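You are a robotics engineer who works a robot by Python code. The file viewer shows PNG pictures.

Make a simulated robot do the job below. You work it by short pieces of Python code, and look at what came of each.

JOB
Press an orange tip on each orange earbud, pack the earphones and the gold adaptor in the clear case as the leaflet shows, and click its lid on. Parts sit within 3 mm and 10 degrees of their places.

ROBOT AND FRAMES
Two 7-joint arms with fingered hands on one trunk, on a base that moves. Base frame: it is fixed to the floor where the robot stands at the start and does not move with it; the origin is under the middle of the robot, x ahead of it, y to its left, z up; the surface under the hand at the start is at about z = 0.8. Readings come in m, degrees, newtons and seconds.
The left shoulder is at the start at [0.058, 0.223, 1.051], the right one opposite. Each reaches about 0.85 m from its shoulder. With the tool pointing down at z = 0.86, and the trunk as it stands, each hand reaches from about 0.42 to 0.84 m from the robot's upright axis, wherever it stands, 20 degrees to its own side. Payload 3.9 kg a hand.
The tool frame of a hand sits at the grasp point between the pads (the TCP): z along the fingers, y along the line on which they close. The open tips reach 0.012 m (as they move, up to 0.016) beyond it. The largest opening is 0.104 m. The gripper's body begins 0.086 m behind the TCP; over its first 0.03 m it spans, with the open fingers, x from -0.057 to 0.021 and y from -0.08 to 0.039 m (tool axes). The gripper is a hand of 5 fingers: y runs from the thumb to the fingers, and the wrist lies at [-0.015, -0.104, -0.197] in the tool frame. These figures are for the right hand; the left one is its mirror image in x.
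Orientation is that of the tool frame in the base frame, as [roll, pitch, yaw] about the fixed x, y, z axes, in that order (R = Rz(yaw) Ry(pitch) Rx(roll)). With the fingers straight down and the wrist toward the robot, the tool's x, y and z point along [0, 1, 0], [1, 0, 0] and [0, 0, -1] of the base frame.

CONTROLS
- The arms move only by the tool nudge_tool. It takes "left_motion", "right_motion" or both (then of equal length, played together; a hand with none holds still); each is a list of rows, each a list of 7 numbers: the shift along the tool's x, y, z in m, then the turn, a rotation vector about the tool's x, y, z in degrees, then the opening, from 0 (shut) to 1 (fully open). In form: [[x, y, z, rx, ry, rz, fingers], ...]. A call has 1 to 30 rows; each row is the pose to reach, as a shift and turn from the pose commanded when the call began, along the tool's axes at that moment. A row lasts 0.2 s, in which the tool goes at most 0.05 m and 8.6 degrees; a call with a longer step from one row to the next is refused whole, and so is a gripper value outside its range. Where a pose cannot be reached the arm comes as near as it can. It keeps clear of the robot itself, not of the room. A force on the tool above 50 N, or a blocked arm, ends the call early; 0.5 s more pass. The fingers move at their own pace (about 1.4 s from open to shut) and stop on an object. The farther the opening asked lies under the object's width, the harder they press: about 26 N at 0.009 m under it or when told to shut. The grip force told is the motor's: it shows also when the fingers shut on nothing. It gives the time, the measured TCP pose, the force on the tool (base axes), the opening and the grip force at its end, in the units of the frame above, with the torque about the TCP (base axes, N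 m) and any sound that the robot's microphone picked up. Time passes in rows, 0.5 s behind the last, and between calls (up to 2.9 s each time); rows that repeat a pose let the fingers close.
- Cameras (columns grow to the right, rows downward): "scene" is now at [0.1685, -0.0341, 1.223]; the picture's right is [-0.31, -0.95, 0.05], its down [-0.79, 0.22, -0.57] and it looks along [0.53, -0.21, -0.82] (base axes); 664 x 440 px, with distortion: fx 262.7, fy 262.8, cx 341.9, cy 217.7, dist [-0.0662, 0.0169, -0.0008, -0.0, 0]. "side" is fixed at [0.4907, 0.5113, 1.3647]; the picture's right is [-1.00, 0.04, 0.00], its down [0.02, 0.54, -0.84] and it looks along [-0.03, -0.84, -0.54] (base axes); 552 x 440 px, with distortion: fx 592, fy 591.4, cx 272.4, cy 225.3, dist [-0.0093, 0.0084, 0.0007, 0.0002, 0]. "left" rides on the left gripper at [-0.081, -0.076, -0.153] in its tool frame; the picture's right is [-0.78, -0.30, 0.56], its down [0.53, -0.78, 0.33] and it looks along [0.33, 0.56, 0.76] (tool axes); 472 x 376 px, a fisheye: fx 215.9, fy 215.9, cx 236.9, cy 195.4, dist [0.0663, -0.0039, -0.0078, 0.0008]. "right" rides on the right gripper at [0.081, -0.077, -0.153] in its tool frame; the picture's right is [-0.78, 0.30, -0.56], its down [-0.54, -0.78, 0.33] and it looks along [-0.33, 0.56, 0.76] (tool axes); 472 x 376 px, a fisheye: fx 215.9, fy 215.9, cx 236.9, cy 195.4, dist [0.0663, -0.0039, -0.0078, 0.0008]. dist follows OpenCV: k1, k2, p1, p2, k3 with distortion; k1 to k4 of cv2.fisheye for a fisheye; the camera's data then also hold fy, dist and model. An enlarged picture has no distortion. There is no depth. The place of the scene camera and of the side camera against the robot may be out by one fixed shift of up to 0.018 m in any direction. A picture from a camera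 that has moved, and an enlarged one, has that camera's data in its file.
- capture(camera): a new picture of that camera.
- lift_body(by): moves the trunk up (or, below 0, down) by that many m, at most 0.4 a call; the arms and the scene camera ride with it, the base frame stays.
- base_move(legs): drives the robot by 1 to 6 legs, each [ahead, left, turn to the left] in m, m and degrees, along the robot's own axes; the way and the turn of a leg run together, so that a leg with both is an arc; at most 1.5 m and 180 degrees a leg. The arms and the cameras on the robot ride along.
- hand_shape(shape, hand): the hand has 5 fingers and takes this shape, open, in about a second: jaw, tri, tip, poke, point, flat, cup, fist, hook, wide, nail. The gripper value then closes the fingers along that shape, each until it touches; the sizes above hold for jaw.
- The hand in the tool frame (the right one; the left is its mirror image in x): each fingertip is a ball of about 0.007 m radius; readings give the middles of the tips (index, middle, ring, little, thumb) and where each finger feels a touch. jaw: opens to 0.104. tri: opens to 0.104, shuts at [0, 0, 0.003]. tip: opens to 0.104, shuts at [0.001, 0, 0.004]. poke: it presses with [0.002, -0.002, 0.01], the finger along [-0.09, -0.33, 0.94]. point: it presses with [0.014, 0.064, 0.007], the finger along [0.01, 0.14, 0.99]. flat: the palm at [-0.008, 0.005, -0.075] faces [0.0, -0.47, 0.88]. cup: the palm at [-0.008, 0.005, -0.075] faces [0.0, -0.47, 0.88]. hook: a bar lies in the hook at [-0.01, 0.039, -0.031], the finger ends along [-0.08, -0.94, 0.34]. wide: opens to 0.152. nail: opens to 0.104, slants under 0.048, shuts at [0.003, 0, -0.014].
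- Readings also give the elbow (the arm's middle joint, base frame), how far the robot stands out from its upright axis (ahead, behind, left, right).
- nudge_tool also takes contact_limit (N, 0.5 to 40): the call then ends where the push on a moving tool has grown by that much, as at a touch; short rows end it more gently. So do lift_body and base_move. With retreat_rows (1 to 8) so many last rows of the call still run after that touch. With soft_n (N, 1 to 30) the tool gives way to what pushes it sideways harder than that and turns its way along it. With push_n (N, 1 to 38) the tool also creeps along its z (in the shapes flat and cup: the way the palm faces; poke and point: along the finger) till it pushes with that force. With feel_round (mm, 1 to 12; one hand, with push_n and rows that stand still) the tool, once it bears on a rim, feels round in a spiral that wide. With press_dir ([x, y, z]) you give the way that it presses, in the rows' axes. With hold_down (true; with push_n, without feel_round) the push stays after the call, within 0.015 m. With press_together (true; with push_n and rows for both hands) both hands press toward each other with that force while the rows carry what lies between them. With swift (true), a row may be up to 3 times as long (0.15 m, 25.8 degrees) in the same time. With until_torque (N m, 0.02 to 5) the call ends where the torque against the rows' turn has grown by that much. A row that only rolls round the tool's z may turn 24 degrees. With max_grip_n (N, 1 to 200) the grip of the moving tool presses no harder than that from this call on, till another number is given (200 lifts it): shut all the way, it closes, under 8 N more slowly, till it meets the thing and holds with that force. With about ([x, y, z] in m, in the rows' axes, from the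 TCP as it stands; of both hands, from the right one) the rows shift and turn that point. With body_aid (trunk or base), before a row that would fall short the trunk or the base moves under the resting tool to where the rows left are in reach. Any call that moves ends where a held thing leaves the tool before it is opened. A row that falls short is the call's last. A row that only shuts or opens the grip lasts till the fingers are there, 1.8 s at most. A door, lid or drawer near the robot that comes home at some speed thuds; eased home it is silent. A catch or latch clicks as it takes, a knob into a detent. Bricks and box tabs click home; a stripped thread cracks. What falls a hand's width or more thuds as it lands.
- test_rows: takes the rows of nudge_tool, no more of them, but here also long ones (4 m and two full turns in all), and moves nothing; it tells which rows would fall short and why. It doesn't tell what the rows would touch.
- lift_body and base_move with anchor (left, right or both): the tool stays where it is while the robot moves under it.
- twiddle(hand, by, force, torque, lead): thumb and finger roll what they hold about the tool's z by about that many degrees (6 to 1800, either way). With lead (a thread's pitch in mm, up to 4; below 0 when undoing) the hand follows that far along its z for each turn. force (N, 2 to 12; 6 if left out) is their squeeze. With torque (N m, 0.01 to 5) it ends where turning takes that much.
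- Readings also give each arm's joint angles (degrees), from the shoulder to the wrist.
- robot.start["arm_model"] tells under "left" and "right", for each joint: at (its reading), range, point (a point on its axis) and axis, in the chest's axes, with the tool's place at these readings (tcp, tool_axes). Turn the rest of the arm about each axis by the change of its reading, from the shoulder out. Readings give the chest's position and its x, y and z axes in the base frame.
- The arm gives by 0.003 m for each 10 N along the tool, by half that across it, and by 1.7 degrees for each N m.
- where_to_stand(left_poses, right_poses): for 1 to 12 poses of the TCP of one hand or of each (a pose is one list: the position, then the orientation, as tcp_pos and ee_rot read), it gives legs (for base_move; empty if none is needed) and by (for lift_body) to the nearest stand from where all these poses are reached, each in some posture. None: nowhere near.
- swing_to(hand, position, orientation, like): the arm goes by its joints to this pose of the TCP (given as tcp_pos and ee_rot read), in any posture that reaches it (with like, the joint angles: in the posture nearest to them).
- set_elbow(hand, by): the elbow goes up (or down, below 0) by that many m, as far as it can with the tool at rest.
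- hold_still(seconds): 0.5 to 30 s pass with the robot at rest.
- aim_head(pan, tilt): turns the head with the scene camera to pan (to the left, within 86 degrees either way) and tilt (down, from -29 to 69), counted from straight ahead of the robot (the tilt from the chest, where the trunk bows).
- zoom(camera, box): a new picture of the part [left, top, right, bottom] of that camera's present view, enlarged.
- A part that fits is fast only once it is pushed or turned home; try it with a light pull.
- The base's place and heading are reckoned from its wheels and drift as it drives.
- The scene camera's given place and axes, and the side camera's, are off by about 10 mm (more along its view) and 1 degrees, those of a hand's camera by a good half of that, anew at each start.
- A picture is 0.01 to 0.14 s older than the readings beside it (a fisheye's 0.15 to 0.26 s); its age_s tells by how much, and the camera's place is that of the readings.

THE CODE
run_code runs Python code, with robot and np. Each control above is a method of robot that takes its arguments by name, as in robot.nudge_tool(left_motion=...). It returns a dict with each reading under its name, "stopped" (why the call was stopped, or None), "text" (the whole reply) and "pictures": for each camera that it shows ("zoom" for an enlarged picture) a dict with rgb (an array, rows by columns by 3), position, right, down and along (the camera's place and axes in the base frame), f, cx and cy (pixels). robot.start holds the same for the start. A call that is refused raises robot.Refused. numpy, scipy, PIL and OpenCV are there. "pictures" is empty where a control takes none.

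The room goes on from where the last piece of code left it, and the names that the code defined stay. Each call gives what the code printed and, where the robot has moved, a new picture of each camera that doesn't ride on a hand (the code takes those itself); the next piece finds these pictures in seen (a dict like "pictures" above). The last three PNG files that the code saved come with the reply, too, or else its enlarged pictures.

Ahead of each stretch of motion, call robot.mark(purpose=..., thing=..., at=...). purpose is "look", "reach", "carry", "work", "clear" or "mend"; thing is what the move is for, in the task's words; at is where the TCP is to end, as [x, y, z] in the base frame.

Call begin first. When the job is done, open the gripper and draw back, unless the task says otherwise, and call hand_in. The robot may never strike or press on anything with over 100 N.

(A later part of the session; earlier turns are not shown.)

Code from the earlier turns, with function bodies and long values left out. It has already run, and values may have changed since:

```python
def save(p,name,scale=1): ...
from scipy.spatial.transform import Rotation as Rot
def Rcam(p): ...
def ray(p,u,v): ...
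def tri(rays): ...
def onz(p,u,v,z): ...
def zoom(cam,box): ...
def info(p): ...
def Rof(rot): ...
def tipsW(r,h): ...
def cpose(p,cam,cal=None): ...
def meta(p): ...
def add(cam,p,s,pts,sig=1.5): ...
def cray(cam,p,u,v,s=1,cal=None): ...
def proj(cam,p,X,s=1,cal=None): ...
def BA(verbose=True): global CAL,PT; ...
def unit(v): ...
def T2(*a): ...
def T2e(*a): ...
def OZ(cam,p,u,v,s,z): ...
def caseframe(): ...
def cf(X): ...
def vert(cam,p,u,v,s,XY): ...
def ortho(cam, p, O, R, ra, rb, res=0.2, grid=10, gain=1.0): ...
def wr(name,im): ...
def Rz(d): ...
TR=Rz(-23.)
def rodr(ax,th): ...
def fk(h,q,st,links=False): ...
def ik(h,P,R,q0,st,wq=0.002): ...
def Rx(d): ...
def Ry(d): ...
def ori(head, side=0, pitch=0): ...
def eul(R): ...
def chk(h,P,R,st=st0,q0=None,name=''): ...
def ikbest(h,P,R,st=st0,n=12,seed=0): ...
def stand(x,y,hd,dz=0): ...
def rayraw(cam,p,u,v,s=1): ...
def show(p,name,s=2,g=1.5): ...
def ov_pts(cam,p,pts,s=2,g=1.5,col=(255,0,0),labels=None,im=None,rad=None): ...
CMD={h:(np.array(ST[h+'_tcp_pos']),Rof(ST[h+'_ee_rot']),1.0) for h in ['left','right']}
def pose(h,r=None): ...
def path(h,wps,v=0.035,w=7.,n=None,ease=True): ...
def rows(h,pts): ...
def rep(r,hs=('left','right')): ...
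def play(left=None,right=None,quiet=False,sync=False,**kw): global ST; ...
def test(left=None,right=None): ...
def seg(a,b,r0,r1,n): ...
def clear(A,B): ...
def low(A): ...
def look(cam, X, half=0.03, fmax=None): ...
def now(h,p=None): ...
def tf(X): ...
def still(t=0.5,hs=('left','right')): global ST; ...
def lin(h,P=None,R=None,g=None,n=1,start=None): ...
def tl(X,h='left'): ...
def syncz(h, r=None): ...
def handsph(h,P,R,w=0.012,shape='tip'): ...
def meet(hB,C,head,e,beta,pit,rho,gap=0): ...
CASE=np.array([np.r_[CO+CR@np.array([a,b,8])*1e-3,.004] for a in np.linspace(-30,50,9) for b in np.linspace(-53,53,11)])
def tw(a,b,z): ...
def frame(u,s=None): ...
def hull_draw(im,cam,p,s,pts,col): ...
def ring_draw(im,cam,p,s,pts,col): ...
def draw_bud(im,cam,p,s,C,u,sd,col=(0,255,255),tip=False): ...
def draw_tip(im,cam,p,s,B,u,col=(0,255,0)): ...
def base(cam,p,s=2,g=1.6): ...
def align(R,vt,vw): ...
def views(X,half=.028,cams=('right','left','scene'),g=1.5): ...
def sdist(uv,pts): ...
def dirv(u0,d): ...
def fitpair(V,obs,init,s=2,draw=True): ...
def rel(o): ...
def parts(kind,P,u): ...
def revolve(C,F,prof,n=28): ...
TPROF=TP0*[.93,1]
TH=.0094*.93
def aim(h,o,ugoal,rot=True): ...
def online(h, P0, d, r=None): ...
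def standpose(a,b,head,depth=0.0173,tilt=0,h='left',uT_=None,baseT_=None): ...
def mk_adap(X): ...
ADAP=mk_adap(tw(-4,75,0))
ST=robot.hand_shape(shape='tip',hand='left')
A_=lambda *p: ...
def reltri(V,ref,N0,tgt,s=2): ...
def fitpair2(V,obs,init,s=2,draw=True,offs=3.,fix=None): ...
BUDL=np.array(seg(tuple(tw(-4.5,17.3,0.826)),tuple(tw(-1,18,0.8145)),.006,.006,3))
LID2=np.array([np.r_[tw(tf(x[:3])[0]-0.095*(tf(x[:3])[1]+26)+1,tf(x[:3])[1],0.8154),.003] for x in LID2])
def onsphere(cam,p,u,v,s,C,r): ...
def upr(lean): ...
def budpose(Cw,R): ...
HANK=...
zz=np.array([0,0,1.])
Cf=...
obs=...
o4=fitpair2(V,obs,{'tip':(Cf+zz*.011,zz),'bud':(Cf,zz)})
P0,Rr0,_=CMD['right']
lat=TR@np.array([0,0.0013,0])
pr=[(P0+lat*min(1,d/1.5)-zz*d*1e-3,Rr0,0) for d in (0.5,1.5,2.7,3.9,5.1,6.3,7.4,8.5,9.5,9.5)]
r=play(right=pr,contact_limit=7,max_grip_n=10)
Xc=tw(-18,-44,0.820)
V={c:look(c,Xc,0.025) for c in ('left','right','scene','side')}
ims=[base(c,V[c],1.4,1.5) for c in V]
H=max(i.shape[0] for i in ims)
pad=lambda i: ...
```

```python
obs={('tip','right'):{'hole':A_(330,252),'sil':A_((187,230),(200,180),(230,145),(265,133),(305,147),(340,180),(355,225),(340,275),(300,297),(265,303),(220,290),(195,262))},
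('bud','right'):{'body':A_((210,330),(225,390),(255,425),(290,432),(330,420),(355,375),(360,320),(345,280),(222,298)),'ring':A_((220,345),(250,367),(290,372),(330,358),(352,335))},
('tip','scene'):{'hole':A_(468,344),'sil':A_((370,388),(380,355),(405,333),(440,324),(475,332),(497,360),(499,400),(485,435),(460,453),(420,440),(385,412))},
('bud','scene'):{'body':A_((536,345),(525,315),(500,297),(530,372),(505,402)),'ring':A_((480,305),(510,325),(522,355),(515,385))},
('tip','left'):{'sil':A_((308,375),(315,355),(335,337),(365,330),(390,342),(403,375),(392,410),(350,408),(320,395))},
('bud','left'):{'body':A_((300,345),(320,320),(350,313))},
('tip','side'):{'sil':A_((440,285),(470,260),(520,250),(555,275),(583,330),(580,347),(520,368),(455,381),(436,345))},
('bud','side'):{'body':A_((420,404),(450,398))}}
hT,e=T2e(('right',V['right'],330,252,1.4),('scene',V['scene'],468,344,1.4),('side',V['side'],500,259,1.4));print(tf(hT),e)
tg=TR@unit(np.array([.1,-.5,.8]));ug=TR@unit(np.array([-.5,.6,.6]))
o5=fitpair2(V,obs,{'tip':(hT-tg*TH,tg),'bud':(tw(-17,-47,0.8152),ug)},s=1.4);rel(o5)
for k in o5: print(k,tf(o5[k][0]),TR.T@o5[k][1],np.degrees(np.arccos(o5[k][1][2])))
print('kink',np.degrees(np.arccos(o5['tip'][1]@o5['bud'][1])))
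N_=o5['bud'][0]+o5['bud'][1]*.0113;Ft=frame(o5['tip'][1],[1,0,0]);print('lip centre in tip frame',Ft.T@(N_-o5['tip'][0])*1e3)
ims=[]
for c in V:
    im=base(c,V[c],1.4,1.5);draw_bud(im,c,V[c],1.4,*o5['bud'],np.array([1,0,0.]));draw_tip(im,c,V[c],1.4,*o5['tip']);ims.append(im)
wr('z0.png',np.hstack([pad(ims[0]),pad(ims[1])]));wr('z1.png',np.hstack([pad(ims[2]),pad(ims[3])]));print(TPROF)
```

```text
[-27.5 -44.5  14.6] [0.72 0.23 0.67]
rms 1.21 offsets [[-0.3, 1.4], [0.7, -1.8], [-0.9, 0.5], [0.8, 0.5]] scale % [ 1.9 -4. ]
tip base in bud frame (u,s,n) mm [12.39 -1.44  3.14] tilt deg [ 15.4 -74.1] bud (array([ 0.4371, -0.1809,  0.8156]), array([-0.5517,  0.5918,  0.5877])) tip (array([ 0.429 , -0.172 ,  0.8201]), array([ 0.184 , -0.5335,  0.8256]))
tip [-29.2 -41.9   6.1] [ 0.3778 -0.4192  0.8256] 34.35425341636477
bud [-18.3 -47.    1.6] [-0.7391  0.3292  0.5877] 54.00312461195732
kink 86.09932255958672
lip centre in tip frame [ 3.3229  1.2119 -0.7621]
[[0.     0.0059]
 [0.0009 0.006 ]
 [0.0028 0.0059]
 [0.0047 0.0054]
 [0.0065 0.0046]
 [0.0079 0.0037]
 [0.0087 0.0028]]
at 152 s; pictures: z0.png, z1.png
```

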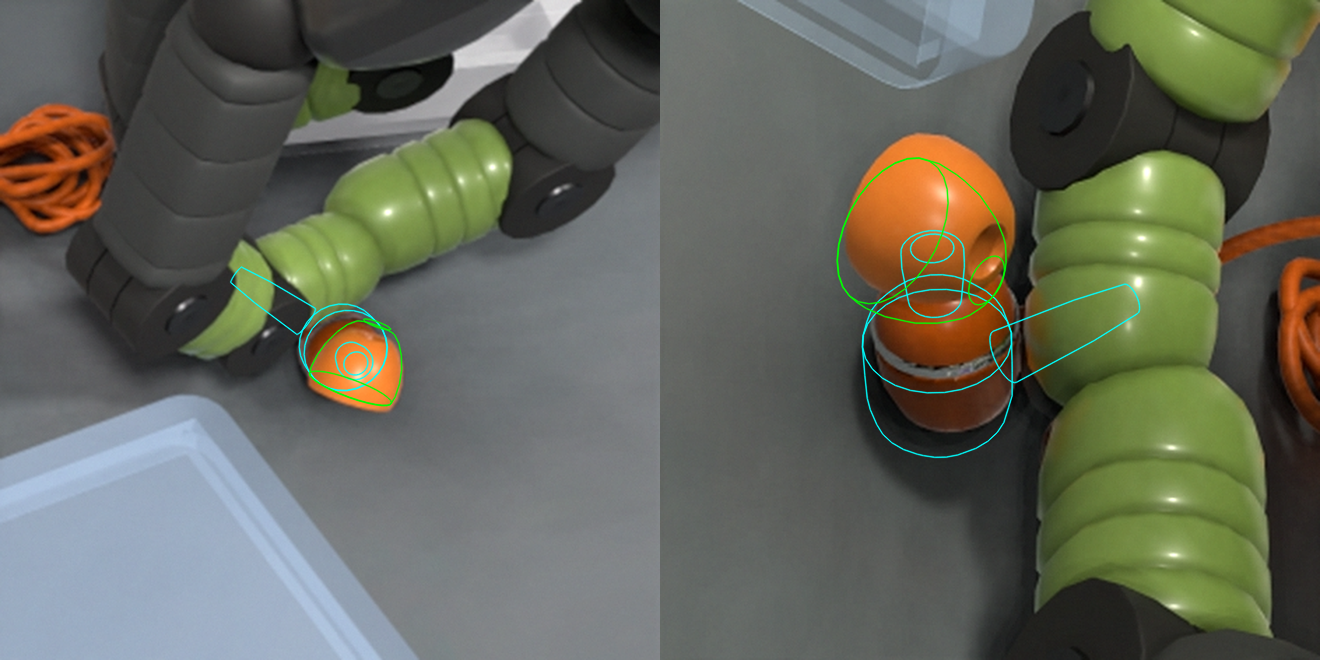

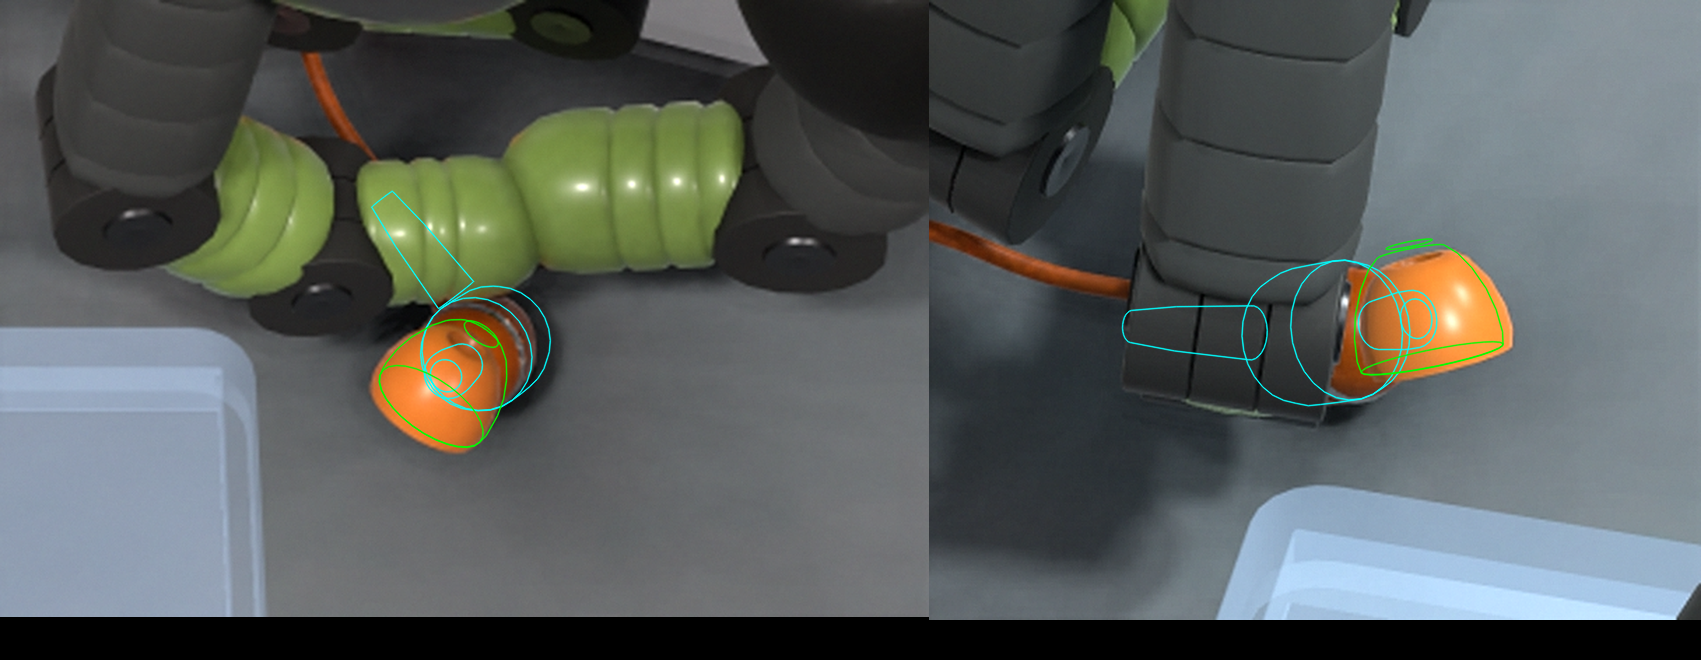

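```python
P0,Rr0,_=CMD['right']
kx=unit(np.cross(o5['bud'][1],o5['tip'][1]));print('k',TR.T@kx)
robot.mark(purpose='mend',thing='orange tip on the right earbud',at=[float(x) for x in P0+[0.006,-0.012,0.032]])
Rn_=align(ori(45),np.array([0,0,-1.]),unit(o5['tip'][1]+np.array([0,0,.8])))
pr=path('right',[(P0+[0.003,-0.001,0.007],Rr0,0.1),(P0+[0.006,-0.012,0.032],Rn_,0.2)],n=6)
cs=np.array([[low(A)]+[clear(A,X)[0] for X in (HANK,BUDL,LID2,CASE)] for A in [handsph('right',P,R,0.104*g,'nail') for P,R,g in pr]]);print(cs.min(0))
r=play(right=pr+[pr[-1]]*2,max_grip_n=6)
Xc=tw(-15,-44,0.820)
V={c:look(c,Xc,0.03) for c in ('left','right','scene','side')}
def show4(V,s=1.4,g=1.5,f=None):
    ims=[base(c,V[c],s,g) for c in V]
    if f:
        for c,im in zip(V,ims): f(im,c,V[c],s)
    H=max(i.shape[0] for i in ims);pad=lambda i:np.pad(i,((0,H-i.shape[0]),(0,0),(0,0)))
    wr('z0.png',np.hstack([pad(ims[0]),pad(ims[1])]))
    if len(ims)>2: wr('z1.png',np.hstack([pad(i) for i in ims[2:]]))
    print([(c,i.shape[1]) for c,i in zip(V,ims)])
show4(V)
```

```text
k [0.5193 0.8341 0.1859]
[20.  30.8 25.4 21.3 20. ]
right [ 0.456  -0.1998  0.8474] [171.3 -17.2 136.4] dev mm [0.7 0.1 1.8] deg 0.1 F [1.8, -0.4, -0.1] w 0.021 g 0.1
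    q [ 41  55 -21 115  89 -71  -2] idx [0.0033, 0.0186, -0.0142] th [0.0024, -0.0185, -0.0151]
  > left_mean force: [0.05, 0.19, -0.43]
  > right_mean force: [-0.03, -0.02, 0.12]
  > right joints allow a turn about the tool's z of: [160.0, -170.0]
[('left', 660), ('right', 660), ('scene', 929), ('side', 772)]
at 153 s; pictures: scene, side, z0.png, z1.png
```

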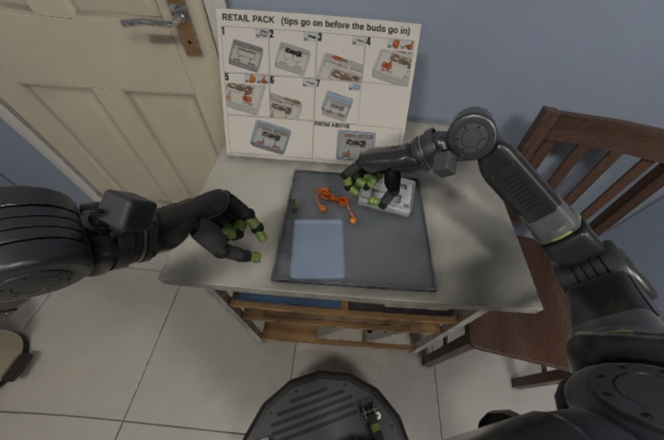

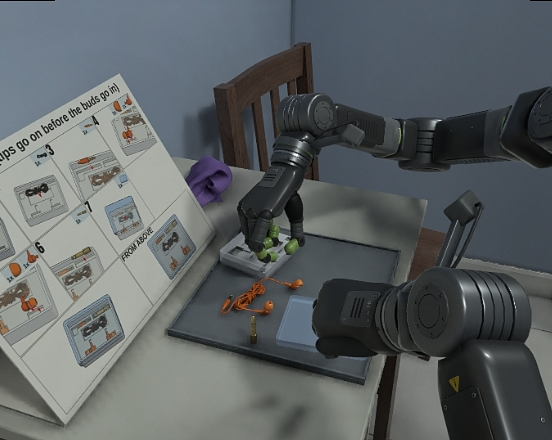

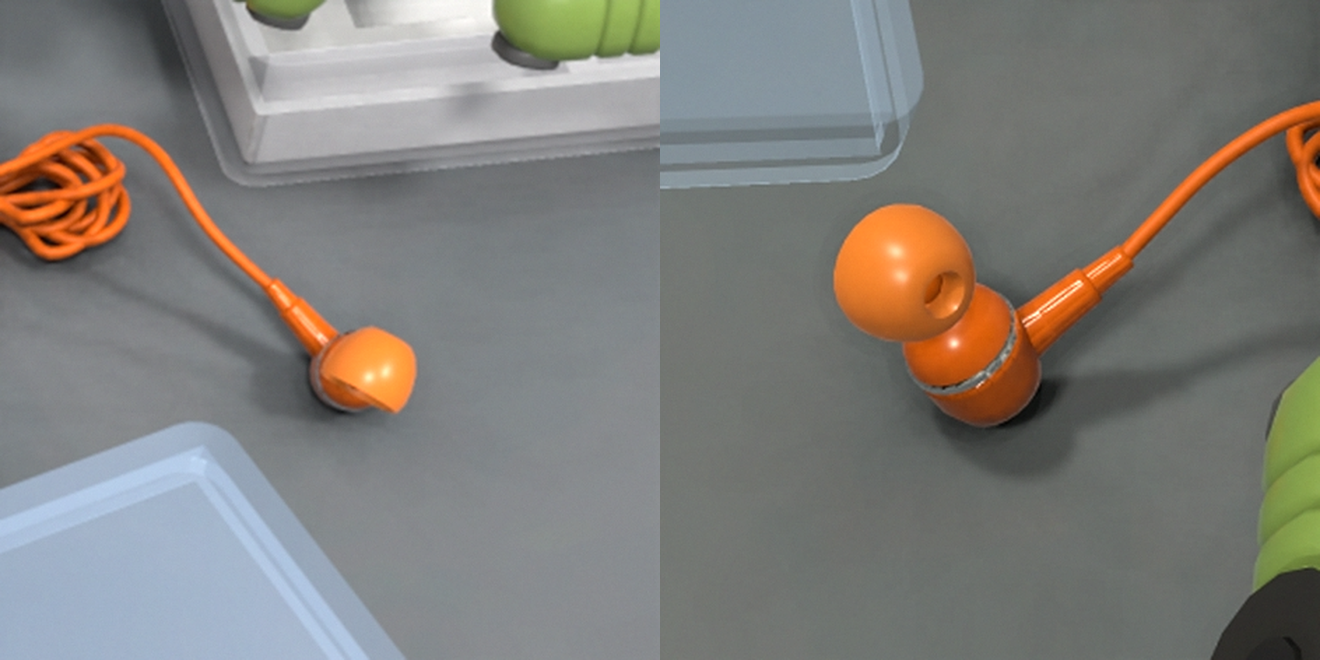

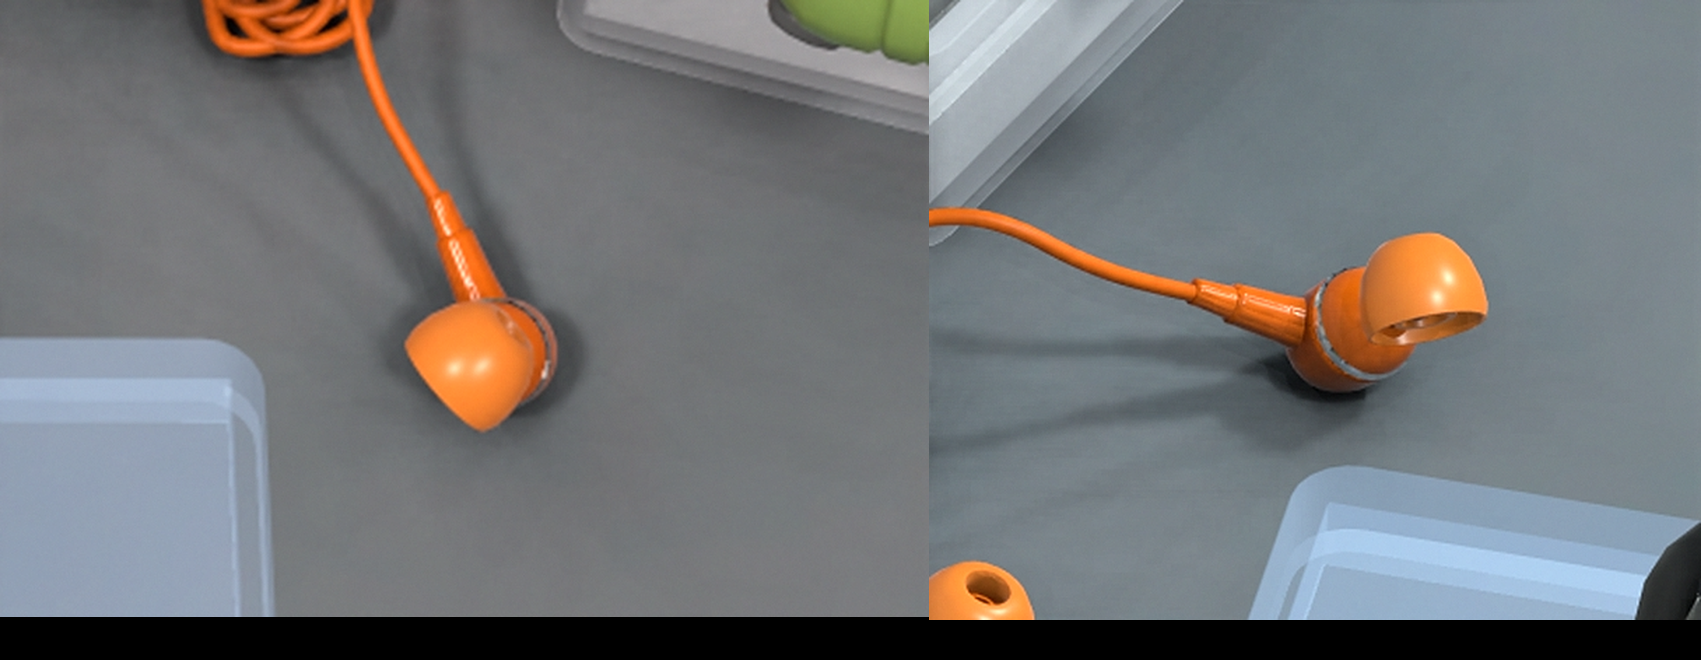

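```python
obs={('tip','right'):{'hole':A_(283,294),'sil':A_((174,275),(185,235),(215,210),(245,204),(285,220),(310,255),(315,290),(295,325),(250,342),(210,335),(183,308))},
('bud','right'):{'body':A_((244,355),(262,392),(290,418),(325,427),(360,413),(381,378),(368,325),(348,295),(322,283)),'ring':A_((262,387),(295,390),(325,374),(348,345),(353,315))},
('tip','scene'):{'hole':A_(514,325),'sil':A_((404,346),(425,317),(460,302),(495,302),(525,325),(535,360),(522,398),(500,422),(483,432),(455,412),(425,378))},
('bud','scene'):{'body':A_((558,355),(548,320),(520,300),(548,390),(525,406)),'ring':A_((520,305),(542,325),(549,355),(541,388))},
('tip','left'):{'sil':A_((320,371),(333,345),(355,330),(375,326),(400,338),(416,360),(412,390),(397,413))},
('bud','left'):{'body':A_((310,372),(318,398),(345,412),(320,347))},
('tip','side'):{'sil':A_((432,300),(440,265),(465,240),(500,233),(525,242),(548,272),(559,310),(548,326),(500,340),(455,347),(442,335))},
('bud','side'):{'body':A_((358,350),(372,380),(410,392),(445,386),(475,368),(385,290),(410,272),(432,267)),'ring':A_((392,300),(392,335),(410,362),(440,376),(465,374))}}
hT,e=T2e(('right',V['right'],283,294,1.4),('scene',V['scene'],514,325,1.4));print(tf(hT),e)
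tg=TR@unit(np.array([.35,-.65,.65]));ug=TR@unit(np.array([-.6,.3,.75]))
o5=fitpair2(V,obs,{'tip':(hT-tg*TH,tg),'bud':(tw(-17,-49,0.8152),ug)},s=1.4);rel(o5)
for k in o5: print(k,tf(o5[k][0]),TR.T@o5[k][1],np.degrees(np.arccos(o5[k][1][2])))
print('kink',np.degrees(np.arccos(o5['tip'][1]@o5['bud'][1])))
N_=o5['bud'][0]+o5['bud'][1]*.0113;Ft=frame(o5['tip'][1],o5['bud'][1]);print('lip centre in tip frame',Ft.T@(N_-o5['tip'][0])*1e3)
se,e=T2e(('right',V['right'],467,256,1.4),('scene',V['scene'],441,197,1.4),('side',V['side'],267,291,1.4));Cb,ub=o5['bud'];sb=unit((se-Cb)-ub*((se-Cb)@ub));print('stem',tf(se),e,TR.T@sb)
kx=unit(np.cross(ub,o5['tip'][1]));print('k',TR.T@kx)
Zs=look('side',N_,0.008);show(Zs,'s.png',2,1.8)
```

```text
[-23.4 -47.5  15.4] [0.84 0.84]
rms 1.13 offsets [[-0.7, 0.8], [0.8, -2.6], [-1.0, 0.2], [0.3, 0.5]] scale % [ 2.2 -2. ]
tip base in bud frame (u,s,n) mm [11.92 -0.73  3.42] tilt deg [ 10.2 -78.6] bud (array([ 0.4373, -0.1826,  0.8156]), array([-0.4797,  0.4622,  0.7458])) tip (array([ 0.4309, -0.1744,  0.8224]), array([ 0.1147, -0.7485,  0.6531]))
tip [-26.6 -43.4   8.4] [ 0.3981 -0.6442  0.6531] 49.22456287547453
bud [-17.5 -48.5   1.6] [-0.6222  0.238   0.7458] 41.77002751663486
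kink 85.06093372783926
lip centre in tip frame [ 3.4318 -0.9171 -0.1105]
stem [ -4.3 -39.5   9.4] [1.36 0.94 0.59] [0.7337 0.5097 0.4494]
k [0.6383 0.7059 0.3072]
at 153 s; pictures: s.png
```

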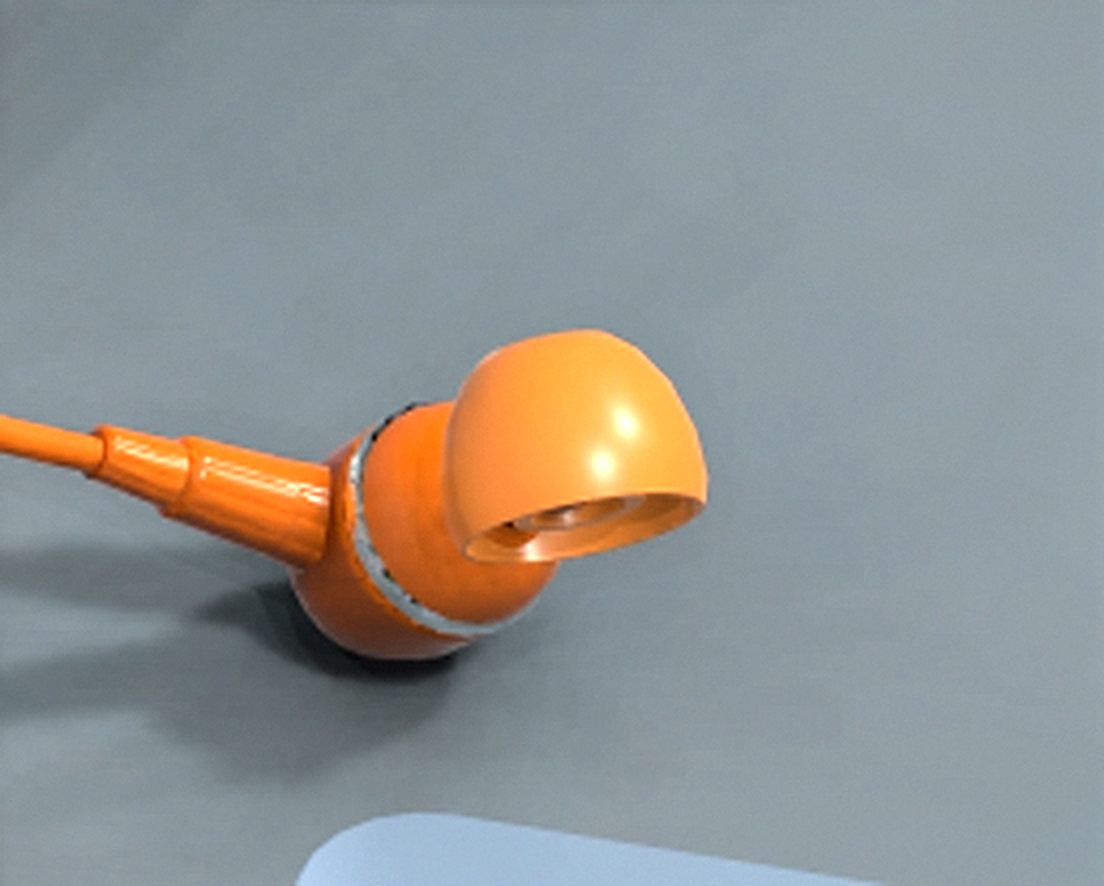

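```python
Bt,tt=o5['tip'];Cb,ub=o5['bud'];kx=unit(np.cross(ub,tt))
Mt=Bt+tt*0.0026
def Ryz(y,z):
    y=unit(y);z=unit(z-y*(z@y));return np.c_[np.cross(y,z),y,z]
BPIN=np.array([-0.0006,-0.0005,0.0037])
STEM=np.array(seg(tuple(Cb-ub*.002+sb*.006),tuple(Cb-ub*.002+sb*.030),.0022,.001,10))
BODY=np.array([np.r_[Cb+ub*x,.0057] for x in (-.001,.0015)])
for back in (0,10,20,30,45):
    zt=-Rot.from_rotvec(kx*np.radians(back)).apply(ub);R=Ryz(kx,zt);P=Mt-R@BPIN
    A=handsph('left',P,R,0.017,'tip');A2=handsph('left',P,R,0.009,'tip')
    print(back,'low',low(A),'lid',clear(A,LID2)[0],'budL',clear(A,BUDL)[0],'stem',clear(A,STEM)[0],clear(A2,STEM)[0],'body',clear(A2,BODY)[0],'hank',clear(A,HANK)[0],end=' ');chk('left',P,R,ST)
for hd in (-45,-30,-15,0,15):
  for side in (45,35,25,-10):
    R=ori(hd,side,0);print(hd,side,end=' ');chk('left',tw(-12,-50,0.828),R,ST,[93,-8,-93,96,38,-82,36])
```

```text
0 low 3.5 lid 4.2 budL 30.9 stem 5.9 5.4 body 2.6 hank 40.0           left   [ 41 -10 -72 108 -33 -96  96] err 0.0mm 0.0deg margin 13 elbow [0.23 0.15 0.78]
10 low 3.6 lid 8.1 budL 34.8 stem 6.0 5.5 body 2.6 hank 40.1           left   [  42  -16  -70  103  -33 -104   88] err 0.0mm 0.0deg margin 7 elbow [0.23 0.12 0.79]
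20 low 3.8 lid 8.1 budL 37.8 stem 6.1 5.6 body 2.7 hank 40.2           left   [ 101  -19 -105   97   41 -107  142] err 0.0mm 0.0deg margin 4 elbow [0.36 0.1  1.05]
30 low 3.9 lid 8.1 budL 38.6 stem 6.2 5.7 body 2.7 hank 40.3           left   [ 102  -23 -104   88   49 -110  135] err 0.0mm 0.0deg margin 0 elbow [0.35 0.08 1.06]
45 low 4.1 lid 8.2 budL 39.1 stem 6.4 5.9 body 2.7 hank 40.4           left   [  97  -23  -99   82   48 -115  120] err 14.8mm 5.6deg margin 0 elbow [0.35 0.08 1.03]
-45 45           left   [  92  -21  -98   87   30 -101   45] err 0.0mm 0.0deg margin 2 elbow [0.35 0.09 1.01]
-45 35           left   [ 96 -17 -97  90  39 -93  51] err 0.0mm 0.0deg margin 6 elbow [0.36 0.11 1.03]
-45 25           left   [ 98 -12 -95  92  44 -86  54] err 0.0mm 0.0deg margin 11 elbow [0.37 0.14 1.04]
-45 -10           left   [ 87   3 -82  94  58 -65  51] err 0.0mm 0.0deg margin 26 elbow [0.38 0.22 0.98]
-30 45           left   [  83  -23  -90   81   20 -111   44] err 11.7mm 3.5deg margin 0 elbow [0.34 0.08 0.96]
-30 35           left   [  93  -23  -94   80   37 -103   56] err 0.0mm 0.0deg margin 0 elbow [0.35 0.08 1.01]
-30 25           left   [100 -18 -97  85  48 -93  66] err 0.0mm 0.0deg margin 5 elbow [0.36 0.1  1.05]
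-30 -10           left   [ 90   1 -85  97  50 -72  72] err 0.0mm 0.0deg margin 24 elbow [0.38 0.21 0.99]
-15 45           left   [  86  -23  -90   78   27 -115   55] err 29.4mm 8.7deg margin 0 elbow [0.34 0.08 0.98]
-15 35           left   [  89  -23  -90   77   35 -110   62] err 15.3mm 4.7deg margin 0 elbow [0.35 0.08 1.  ]
-15 25           left   [  92  -23  -90   76   41 -106   69] err 0.9mm 0.3deg margin 0 elbow [0.35 0.08 1.01]
-15 -10           left   [ 91  -3 -88  97  46 -81  89] err 0.0mm 0.0deg margin 20 elbow [0.38 0.19 1.  ]
0 45           left   [  92  -23  -92   74   42 -115   69] err 43.5mm 13.7deg margin 0 elbow [0.35 0.08 1.01]
0 35           left   [  91  -23  -90   74   42 -114   74] err 29.6mm 8.9deg margin 0 elbow [0.35 0.08 1.01]
0 25           left   [  93  -23  -90   73   46 -110   80] err 14.2mm 4.4deg margin 0 elbow [0.35 0.08 1.02]
0 -10           left   [ 99  -7 -94  94  50 -86 108] err 0.0mm 0.0deg margin 16 elbow [0.38 0.16 1.04]
15 45           left   [  97  -23  -94   69   56 -115   82] err 55.1mm 17.9deg margin 0 elbow [0.35 0.08 1.03]
15 35           left   [  95  -23  -91   69   53 -115   86] err 41.2mm 12.7deg margin 0 elbow [0.35 0.08 1.02]
15 25           left   [  95  -23  -90   70   52 -113   92] err 26.0mm 8.0deg margin 0 elbow [0.35 0.08 1.02]
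15 -10           left   [102 -13 -98  90  56 -92 123] err 0.0mm 0.0deg margin 10 elbow [0.37 0.13 1.06]
at 153 s; pictures: none, as the robot has not moved
```

```python
BPINR=np.array([0.0006,-0.0005,0.0037])
for back in (0,10,20,30,40):
    zt=-Rot.from_rotvec(kx*np.radians(back)).apply(ub);R=Ryz(kx,zt);P=Mt-R@BPINR
    A=handsph('right',P,R,0.017,'tip');A2=handsph('right',P,R,0.009,'tip')
    print(back,'low',low(A),'lid',clear(A,LID2)[0],'case',clear(A,CASE)[0],'stem',clear(A,STEM)[0],clear(A2,STEM)[0],'body',clear(A2,BODY)[0],'hank',clear(A,HANK)[0],end=' ');chk('right',P,R,ST)
for hd in (-45,-30,-15,0,15):
  for side,z in ((55,0.828),(45,0.826),(25,0.818)):
    R=ori(hd,side,0);P=tw(-14,-52,z)-R@BPINR;A=handsph('right',P,R,0.009,'tip');print(hd,side,'low',low(A),'case',clear(A,CASE)[0],'lid',clear(A,LID2)[0],end=' ');chk('right',P,R,ST)
```

```text
0 low 4.2 lid 9.2 case 40.7 stem 5.5 5.1 body 2.5 hank 39.8           right  [ 20  19 -36 144 -26 -93  -1] err 2.9mm 0.5deg margin 0 elbow [ 0.13 -0.32  0.74]
10 low 4.2 lid 9.1 case 40.7 stem 5.4 5.0 body 2.4 hank 39.7           right  [ 61  49 -71 144   5 -96  47] err 10.3mm 1.4deg margin 0 elbow [ 0.24 -0.46  0.91]
20 low 4.1 lid 9.0 case 40.6 stem 5.4 4.9 body 2.4 hank 39.7           right  [ 61  58 -67 144  16 -81  52] err 9.8mm 1.4deg margin 0 elbow [ 0.21 -0.49  0.94]
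30 low 4.1 lid 9.0 case 39.9 stem 5.3 4.9 body 2.3 hank 39.6           right  [ 38  58 -39 144  26 -72  41] err 1.6mm 0.3deg margin 0 elbow [ 0.16 -0.49  0.89]
40 low 4.0 lid 8.9 case 31.3 stem 5.3 4.9 body 2.2 hank 39.6           right  [ 23  53 -18 141  39 -67  30] err 0.0mm 0.0deg margin 3 elbow [ 0.12 -0.48  0.86]
-45 55 low -0.1 case 16.2 lid 10.8           right  [  8  49 -22 144   0 -68 119] err 11.8mm 1.2deg margin 0 elbow [ 0.07 -0.47  0.83]
-45 45 low 8.2 case 17.0 lid 9.8           right  [ 38  60 -48 144  11 -82 129] err 12.8mm 1.1deg margin 0 elbow [ 0.15 -0.5   0.9 ]
-45 25 low 2.3 case 15.6 lid 7.1           right  [  68   54  -70  141   29 -103  127] err 0.0mm 0.0deg margin 3 elbow [ 0.24 -0.48  0.95]
-30 55 low -0.1 case 1.6 lid 13.2           right  [  0  24   6 142  30 -66  69] err 0.0mm 0.0deg margin 2 elbow [ 0.03 -0.36  0.75]
-30 45 low 8.2 case 3.9 lid 12.3           right  [ 10  48 -11 143  25 -70  92] err 0.0mm 0.0deg margin 1 elbow [ 0.08 -0.46  0.83]
-30 25 low 2.3 case 7.1 lid 9.9           right  [ 51  58 -50 141  31 -90 104] err 0.0mm 0.0deg margin 3 elbow [ 0.19 -0.49  0.92]
-15 55 low -0.1 case -7.8 lid 15.8           right  [  1  47   3 134  53 -50  66] err 0.0mm 0.0deg margin 10 elbow [ 0.04 -0.46  0.83]
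-15 45 low 8.2 case -7.6 lid 15.0           right  [ 10  57  -7 136  46 -55  77] err 0.0mm 0.0deg margin 8 elbow [ 0.08 -0.49  0.87]
-15 25 low 2.3 case -2.6 lid 12.8           right  [ 35  57 -30 138  40 -79  80] err 0.0mm 0.0deg margin 6 elbow [ 0.15 -0.49  0.89]
0 55 low -0.1 case -9.7 lid 18.5           right  [  8  59  -4 124  82 -42  44] err 0.0mm 0.0deg margin 20 elbow [ 0.07 -0.5   0.88]
0 45 low 8.2 case -8.4 lid 17.7           right  [ 16  64 -12 127  71 -46  54] err 0.0mm 0.0deg margin 17 elbow [ 0.09 -0.51  0.91]
0 25 low 2.3 case -2.4 lid 15.8           right  [ 31  57 -22 133  53 -71  59] err 0.0mm 0.0deg margin 11 elbow [ 0.14 -0.49  0.89]
15 55 low -0.1 case -7.7 lid 19.8           right  [ 19  54  -8 113  99 -57  21] err 0.0mm 0.0deg margin 31 elbow [ 0.11 -0.49  0.86]
15 45 low 8.2 case -8.4 lid 19.1           right  [ 23  58 -13 117  90 -56  27] err 0.0mm 0.0deg margin 27 elbow [ 0.12 -0.5   0.88]
15 25 low 2.3 case -3.1 lid 17.7           right  [ 34  59 -23 126  69 -66  38] err 0.0mm 0.0deg margin 18 elbow [ 0.15 -0.5   0.9 ]
at 153 s; pictures: none, as the robot has not moved
```

```python
zt=-Rot.from_rotvec(kx*np.radians(4)).apply(ub);RK=Ryz(kx,zt);PK=Mt-RK@BPIN;PKpre=PK-RK[:,2]*0.016
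print(eul(RK),tf(PK))
gK=0.17
pl=path('left',[(PKpre-RK[:,2]*0.03+[0,0.015,0.012],RK,gK),(PKpre,RK,gK)],n=12)
PwR=tw(36,-172,0.905)
pr=path('right',[(tw(15,-95,0.885),ori(48),0.2),(PwR,ori(50),0.2)],n=8);pr=pr+[pr[-1]]*4
cs=[];q=ST['left_joint angles']
for a,b in zip(pl,pr):
    A=handsph('left',a[0],a[1],0.018,'tip');B=handsph('right',b[0],b[1],0.02,'nail')
    cs.append([clear(A,B)[0]]+[clear(A,X)[0] for X in (BUDL,LID2,CASE,ADAP)]+[clear(B,CASE)[0]]);q=chk('left',a[0],a[1],ST,q)
print(np.array(cs).min(0),np.array(cs).argmin(0))
test(left=pl,right=pr)
```

```text
[158.6336  32.5212 103.0013] [-27.7 -43.6  12.8]
          left   [ 75  40 -62 137  56 -70  83] err 0.0mm 0.0deg margin 7 elbow [0.3  0.42 0.95]
          left   [ 80  38 -69 139  49 -72  94] err 0.0mm 0.0deg margin 5 elbow [0.31 0.41 0.97]
          left   [ 86  34 -76 139  42 -75 105] err 0.0mm 0.0deg margin 5 elbow [0.33 0.39 0.99]
          left   [ 90  29 -82 139  36 -80 114] err 0.0mm 0.0deg margin 5 elbow [0.35 0.37 1.  ]
          left   [ 94  23 -88 138  32 -86 123] err 0.0mm 0.0deg margin 6 elbow [0.37 0.34 1.02]
          left   [ 97  17 -93 136  30 -92 132] err 0.0mm 0.0deg margin 8 elbow [0.38 0.3  1.04]
          left   [100  10 -97 132  29 -97 140] err 0.0mm 0.0deg margin 12 elbow [0.38 0.26 1.05]
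          left   [ 103    3 -100  128   30 -102  146] err 0.0mm 0.0deg margin 13 elbow [0.39 0.22 1.06]
          left   [ 104   -3 -103  123   31 -106  152] err 0.0mm 0.0deg margin 9 elbow [0.38 0.19 1.07]
          left   [ 105   -8 -105  118   33 -109  156] err 0.0mm 0.0deg margin 6 elbow [0.38 0.16 1.07]
          left   [  99   -9 -104  114   28 -109  152] err 0.0mm 0.0deg margin 6 elbow [0.38 0.15 1.04]
          left   [  90   -9 -102  109   18 -109  144] err 0.0mm 0.0deg margin 6 elbow [0.37 0.15 0.99]
[95.7 40.6 15.7 52.5 74.3 36.2] [11 11 11 11 11  0]
every row is in reach
left fingertips at the last pose, as now bent (base frame): [[0.436, -0.163, 0.84], [0.394, -0.143, 0.869], [0.384, -0.128, 0.866], [0.378, -0.116, 0.865], [0.407, -0.176, 0.83]]
right fingertips at the last pose, as now bent (base frame): [[0.448, -0.301, 0.919], [0.443, -0.326, 0.952], [0.453, -0.338, 0.961], [0.461, -0.346, 0.967], [0.425, -0.329, 0.92]]
at 153 s; pictures: scene, side
```

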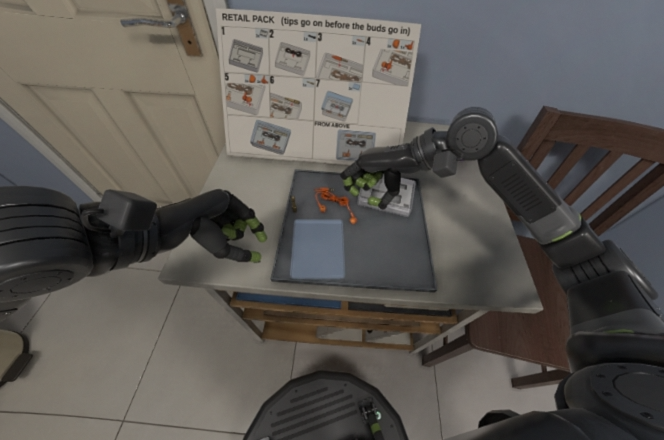

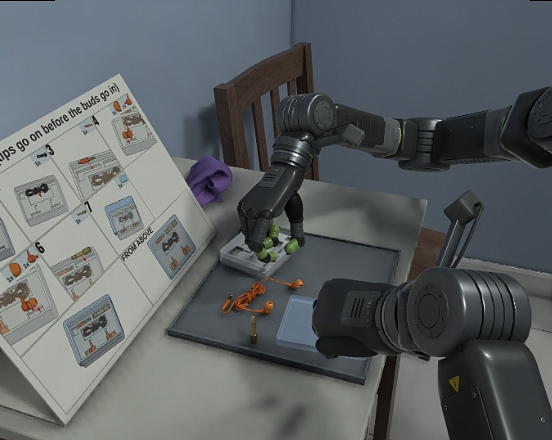

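```python
robot.mark(purpose='mend',thing='orange tip on the right earbud',at=[float(x) for x in PK])
r=play(left=pl+[pl[-1]]*2,right=pr)
V={c:look(c,Mt+ub*.006,0.03) for c in ('left','right','side')}
Pn,Rn=now('left');ft=np.array(ST['left_fingertips'])
def drawall(im,c,p,s):
    draw_bud(im,c,p,s,*o5['bud'],sb);draw_tip(im,c,p,s,*o5['tip'])
    for X in (Pn+Rn@ft[0],Pn+Rn@ft[4]):
        o_,_=cpose(p,c);ring_draw(im,c,p,s,revolve(X,frame(unit(X-o_)),[(0,.0072)])[0],(255,255,0))
for i,c in enumerate(V):
    im=base(c,V[c],2,1.5);drawall(im,c,V[c],2);wr(f'z{i}.png',im)
```

```text
left [ 0.4205 -0.1681  0.8383] [158.8  32.7 102.8] dev mm [-1.8 -0.5 -1.1] deg 0.4 F [-1.2, -0.6, -0.2] w 0.0162 g 0.2
    q [  83   -8  -98  110   11 -112  138] idx [-0.0003, 0.0155, 0.0042] th [0.0, -0.0163, 0.0027]
right [ 0.4396 -0.3172  0.9044] [179.7  -0.2 140. ] dev mm [ 1.4 -0.  -0.6] deg 0.4 F [0.1, 0.6, -0.4] w 0.0211 g 0.2
    q [ 46  70 -15 114  95 -81 -17] idx [0.0033, 0.0186, -0.0142] th [0.0024, -0.0185, -0.0151]
  > left_mean force: [0.12, -0.52, -0.04]
  > right_mean force: [0.34, -0.03, -0.24]
  > left joints allow a turn about the tool's z of: [250.0, -30.0]
  > right joints allow a turn about the tool's z of: [170.0, -160.0]
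at 156 s; pictures: scene, side, z0.png, z1.png, z2.png
```

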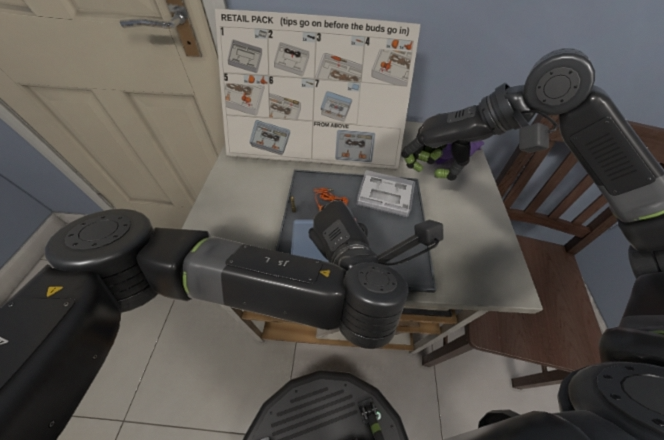

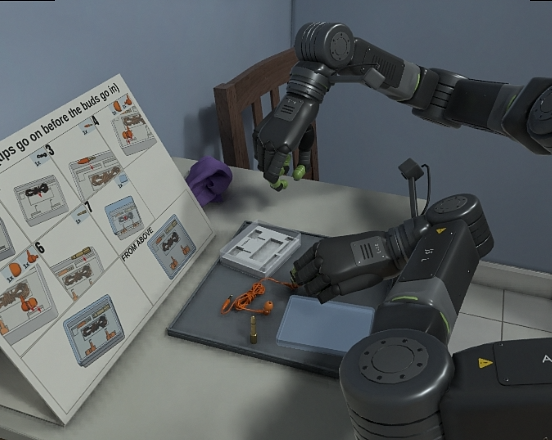

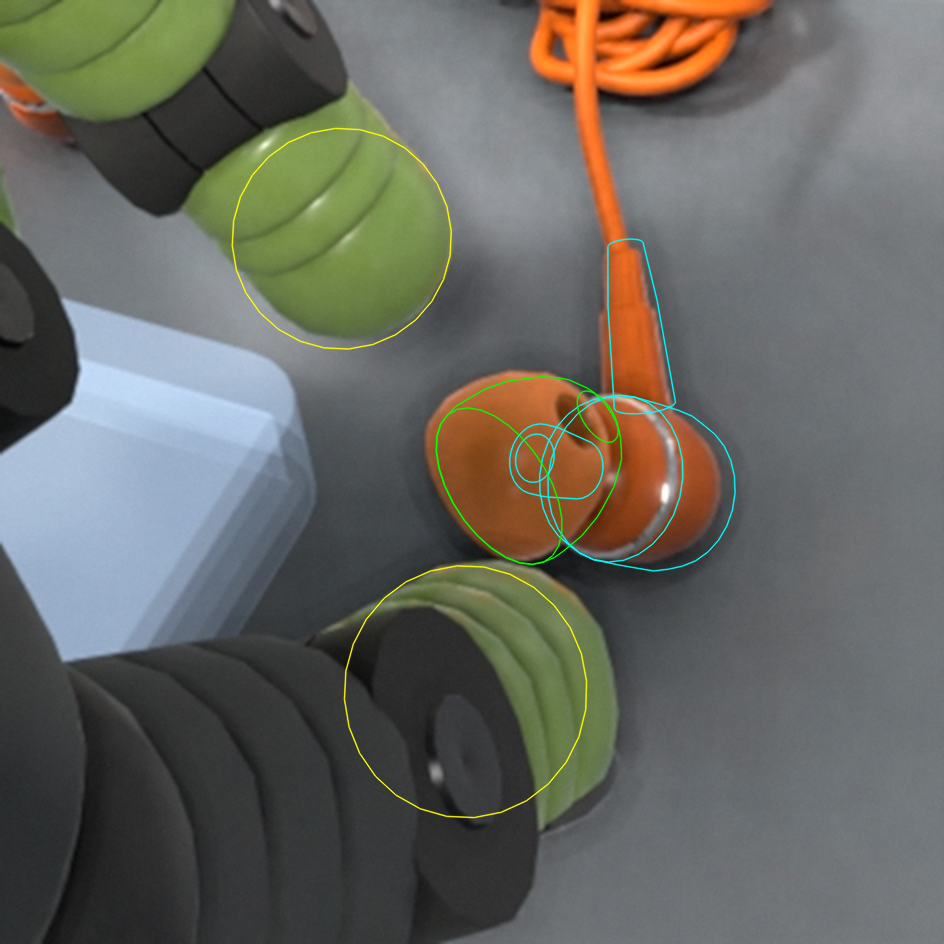

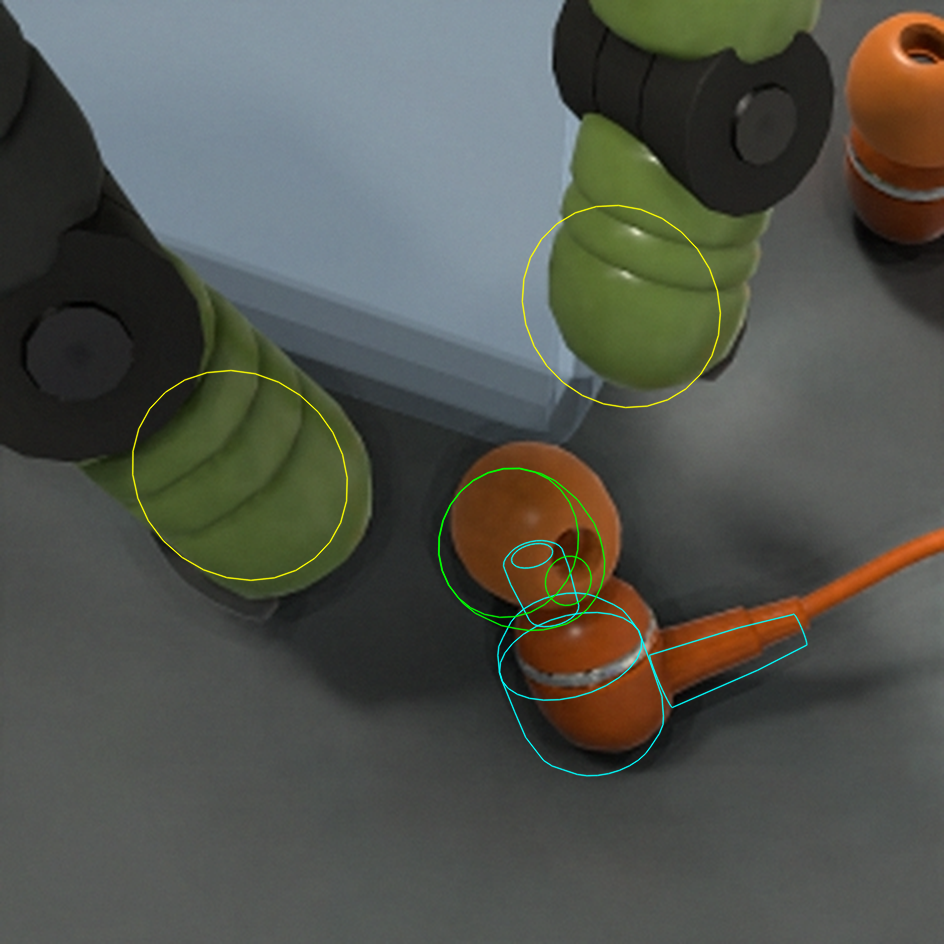

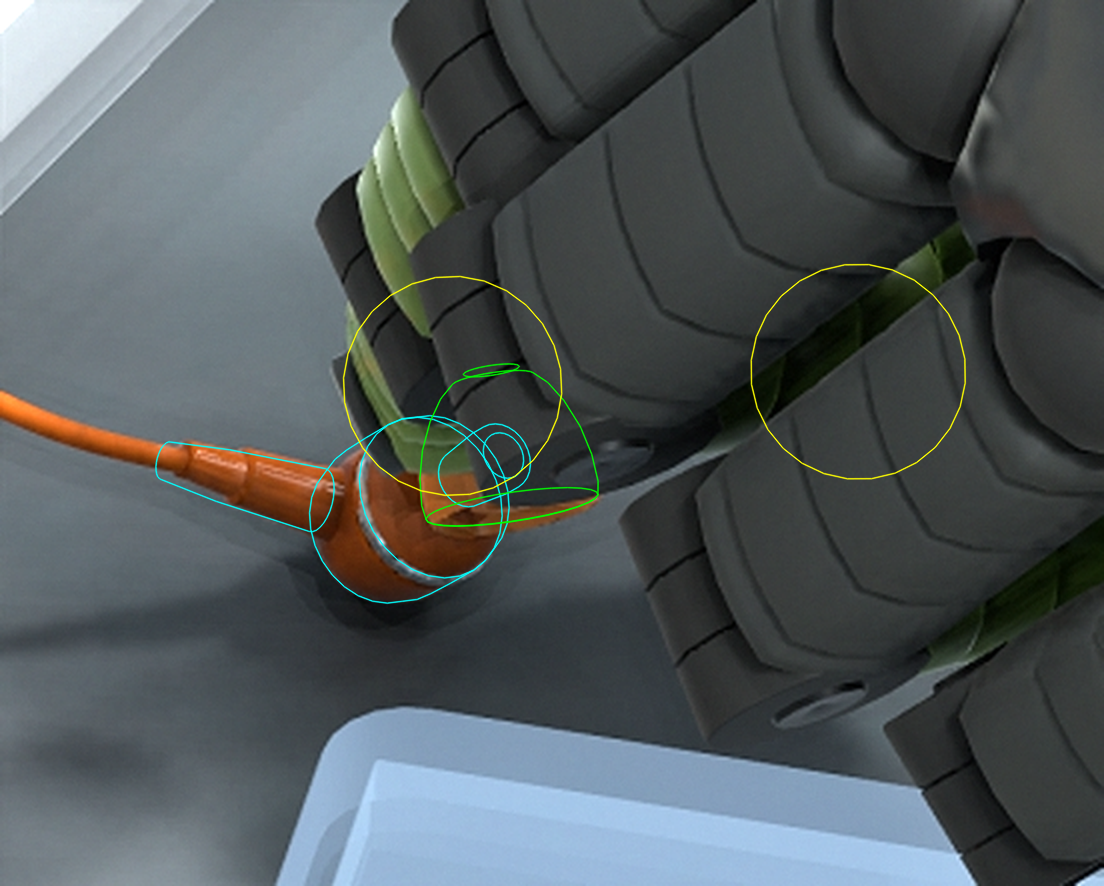

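```python
def shifted(X,offs):
    a=[]
    for c,(du,dv) in offs.items():
        uv=proj(c,V[c],X,2)[0];a.append((c,V[c],uv[0]+du,uv[1]+dv,2))
    return T2e(*a)
mid0=Pn+Rn@(ft[0]+ft[4])/2
Mo,e1=shifted(Mt,{'left':(-10,-4),'right':(13,-26)});mido,e2=shifted(mid0,{'left':(11,-4.5),'right':(22,-3)})
d=Mo-mido;print(e1,e2,'delta in tool',RK.T@d*1e3,'model only',RK.T@(Mt-mid0)*1e3)
```

```text
[0.81 0.81] [0.67 0.67] delta in tool [ 0.6447  2.3544 14.2585] model only [ 0.0573  2.25   15.9117]
at 156 s; pictures: none, as the robot has not moved
```

```python
P0,Rl0,_=CMD['left'];d=RK@np.array([0.0005,0.0023,0.0148])
pl=lin('left',P0+RK@np.array([0.0005,0.0023,0.006]),n=1);pl+=lin('left',P0+d,n=2,start=pl[-1])
pl+=[(P0+d,Rl0,gK)]+[(P0+d,Rl0,0.0)]*3
r=play(left=pl,max_grip_n=6)
V={c:look(c,Mt,0.025) for c in ('left','right')}
for i,c in enumerate(V): show(V[c],f'z{i}.png',2)
```

```text
left [ 0.4291 -0.1734  0.8258] [158.8  32.7 102.7] dev mm [-2.  -1.1 -2.4] deg 0.5 F [-0.1, -0.4, -0.3] w 0.0068 g 5.5
    q [  78   -7  -96  108    6 -110  133] idx [-0.0014, 0.0098, 0.0042] th [0.0005, -0.012, 0.0037]
  > left_mean force: [-0.21, -0.07, 0.06]
  > left_touch: [[-0.0013, 0.0047, 0.0024], -, -, -, [-0.0003, -0.0058, 0.0044]]
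  > right_mean force: [-0.16, 0.16, 0.27]
  > left joints allow a turn about the tool's z of: [240.0, -10.0]
at 159 s; pictures: scene, side, z0.png, z1.png
```

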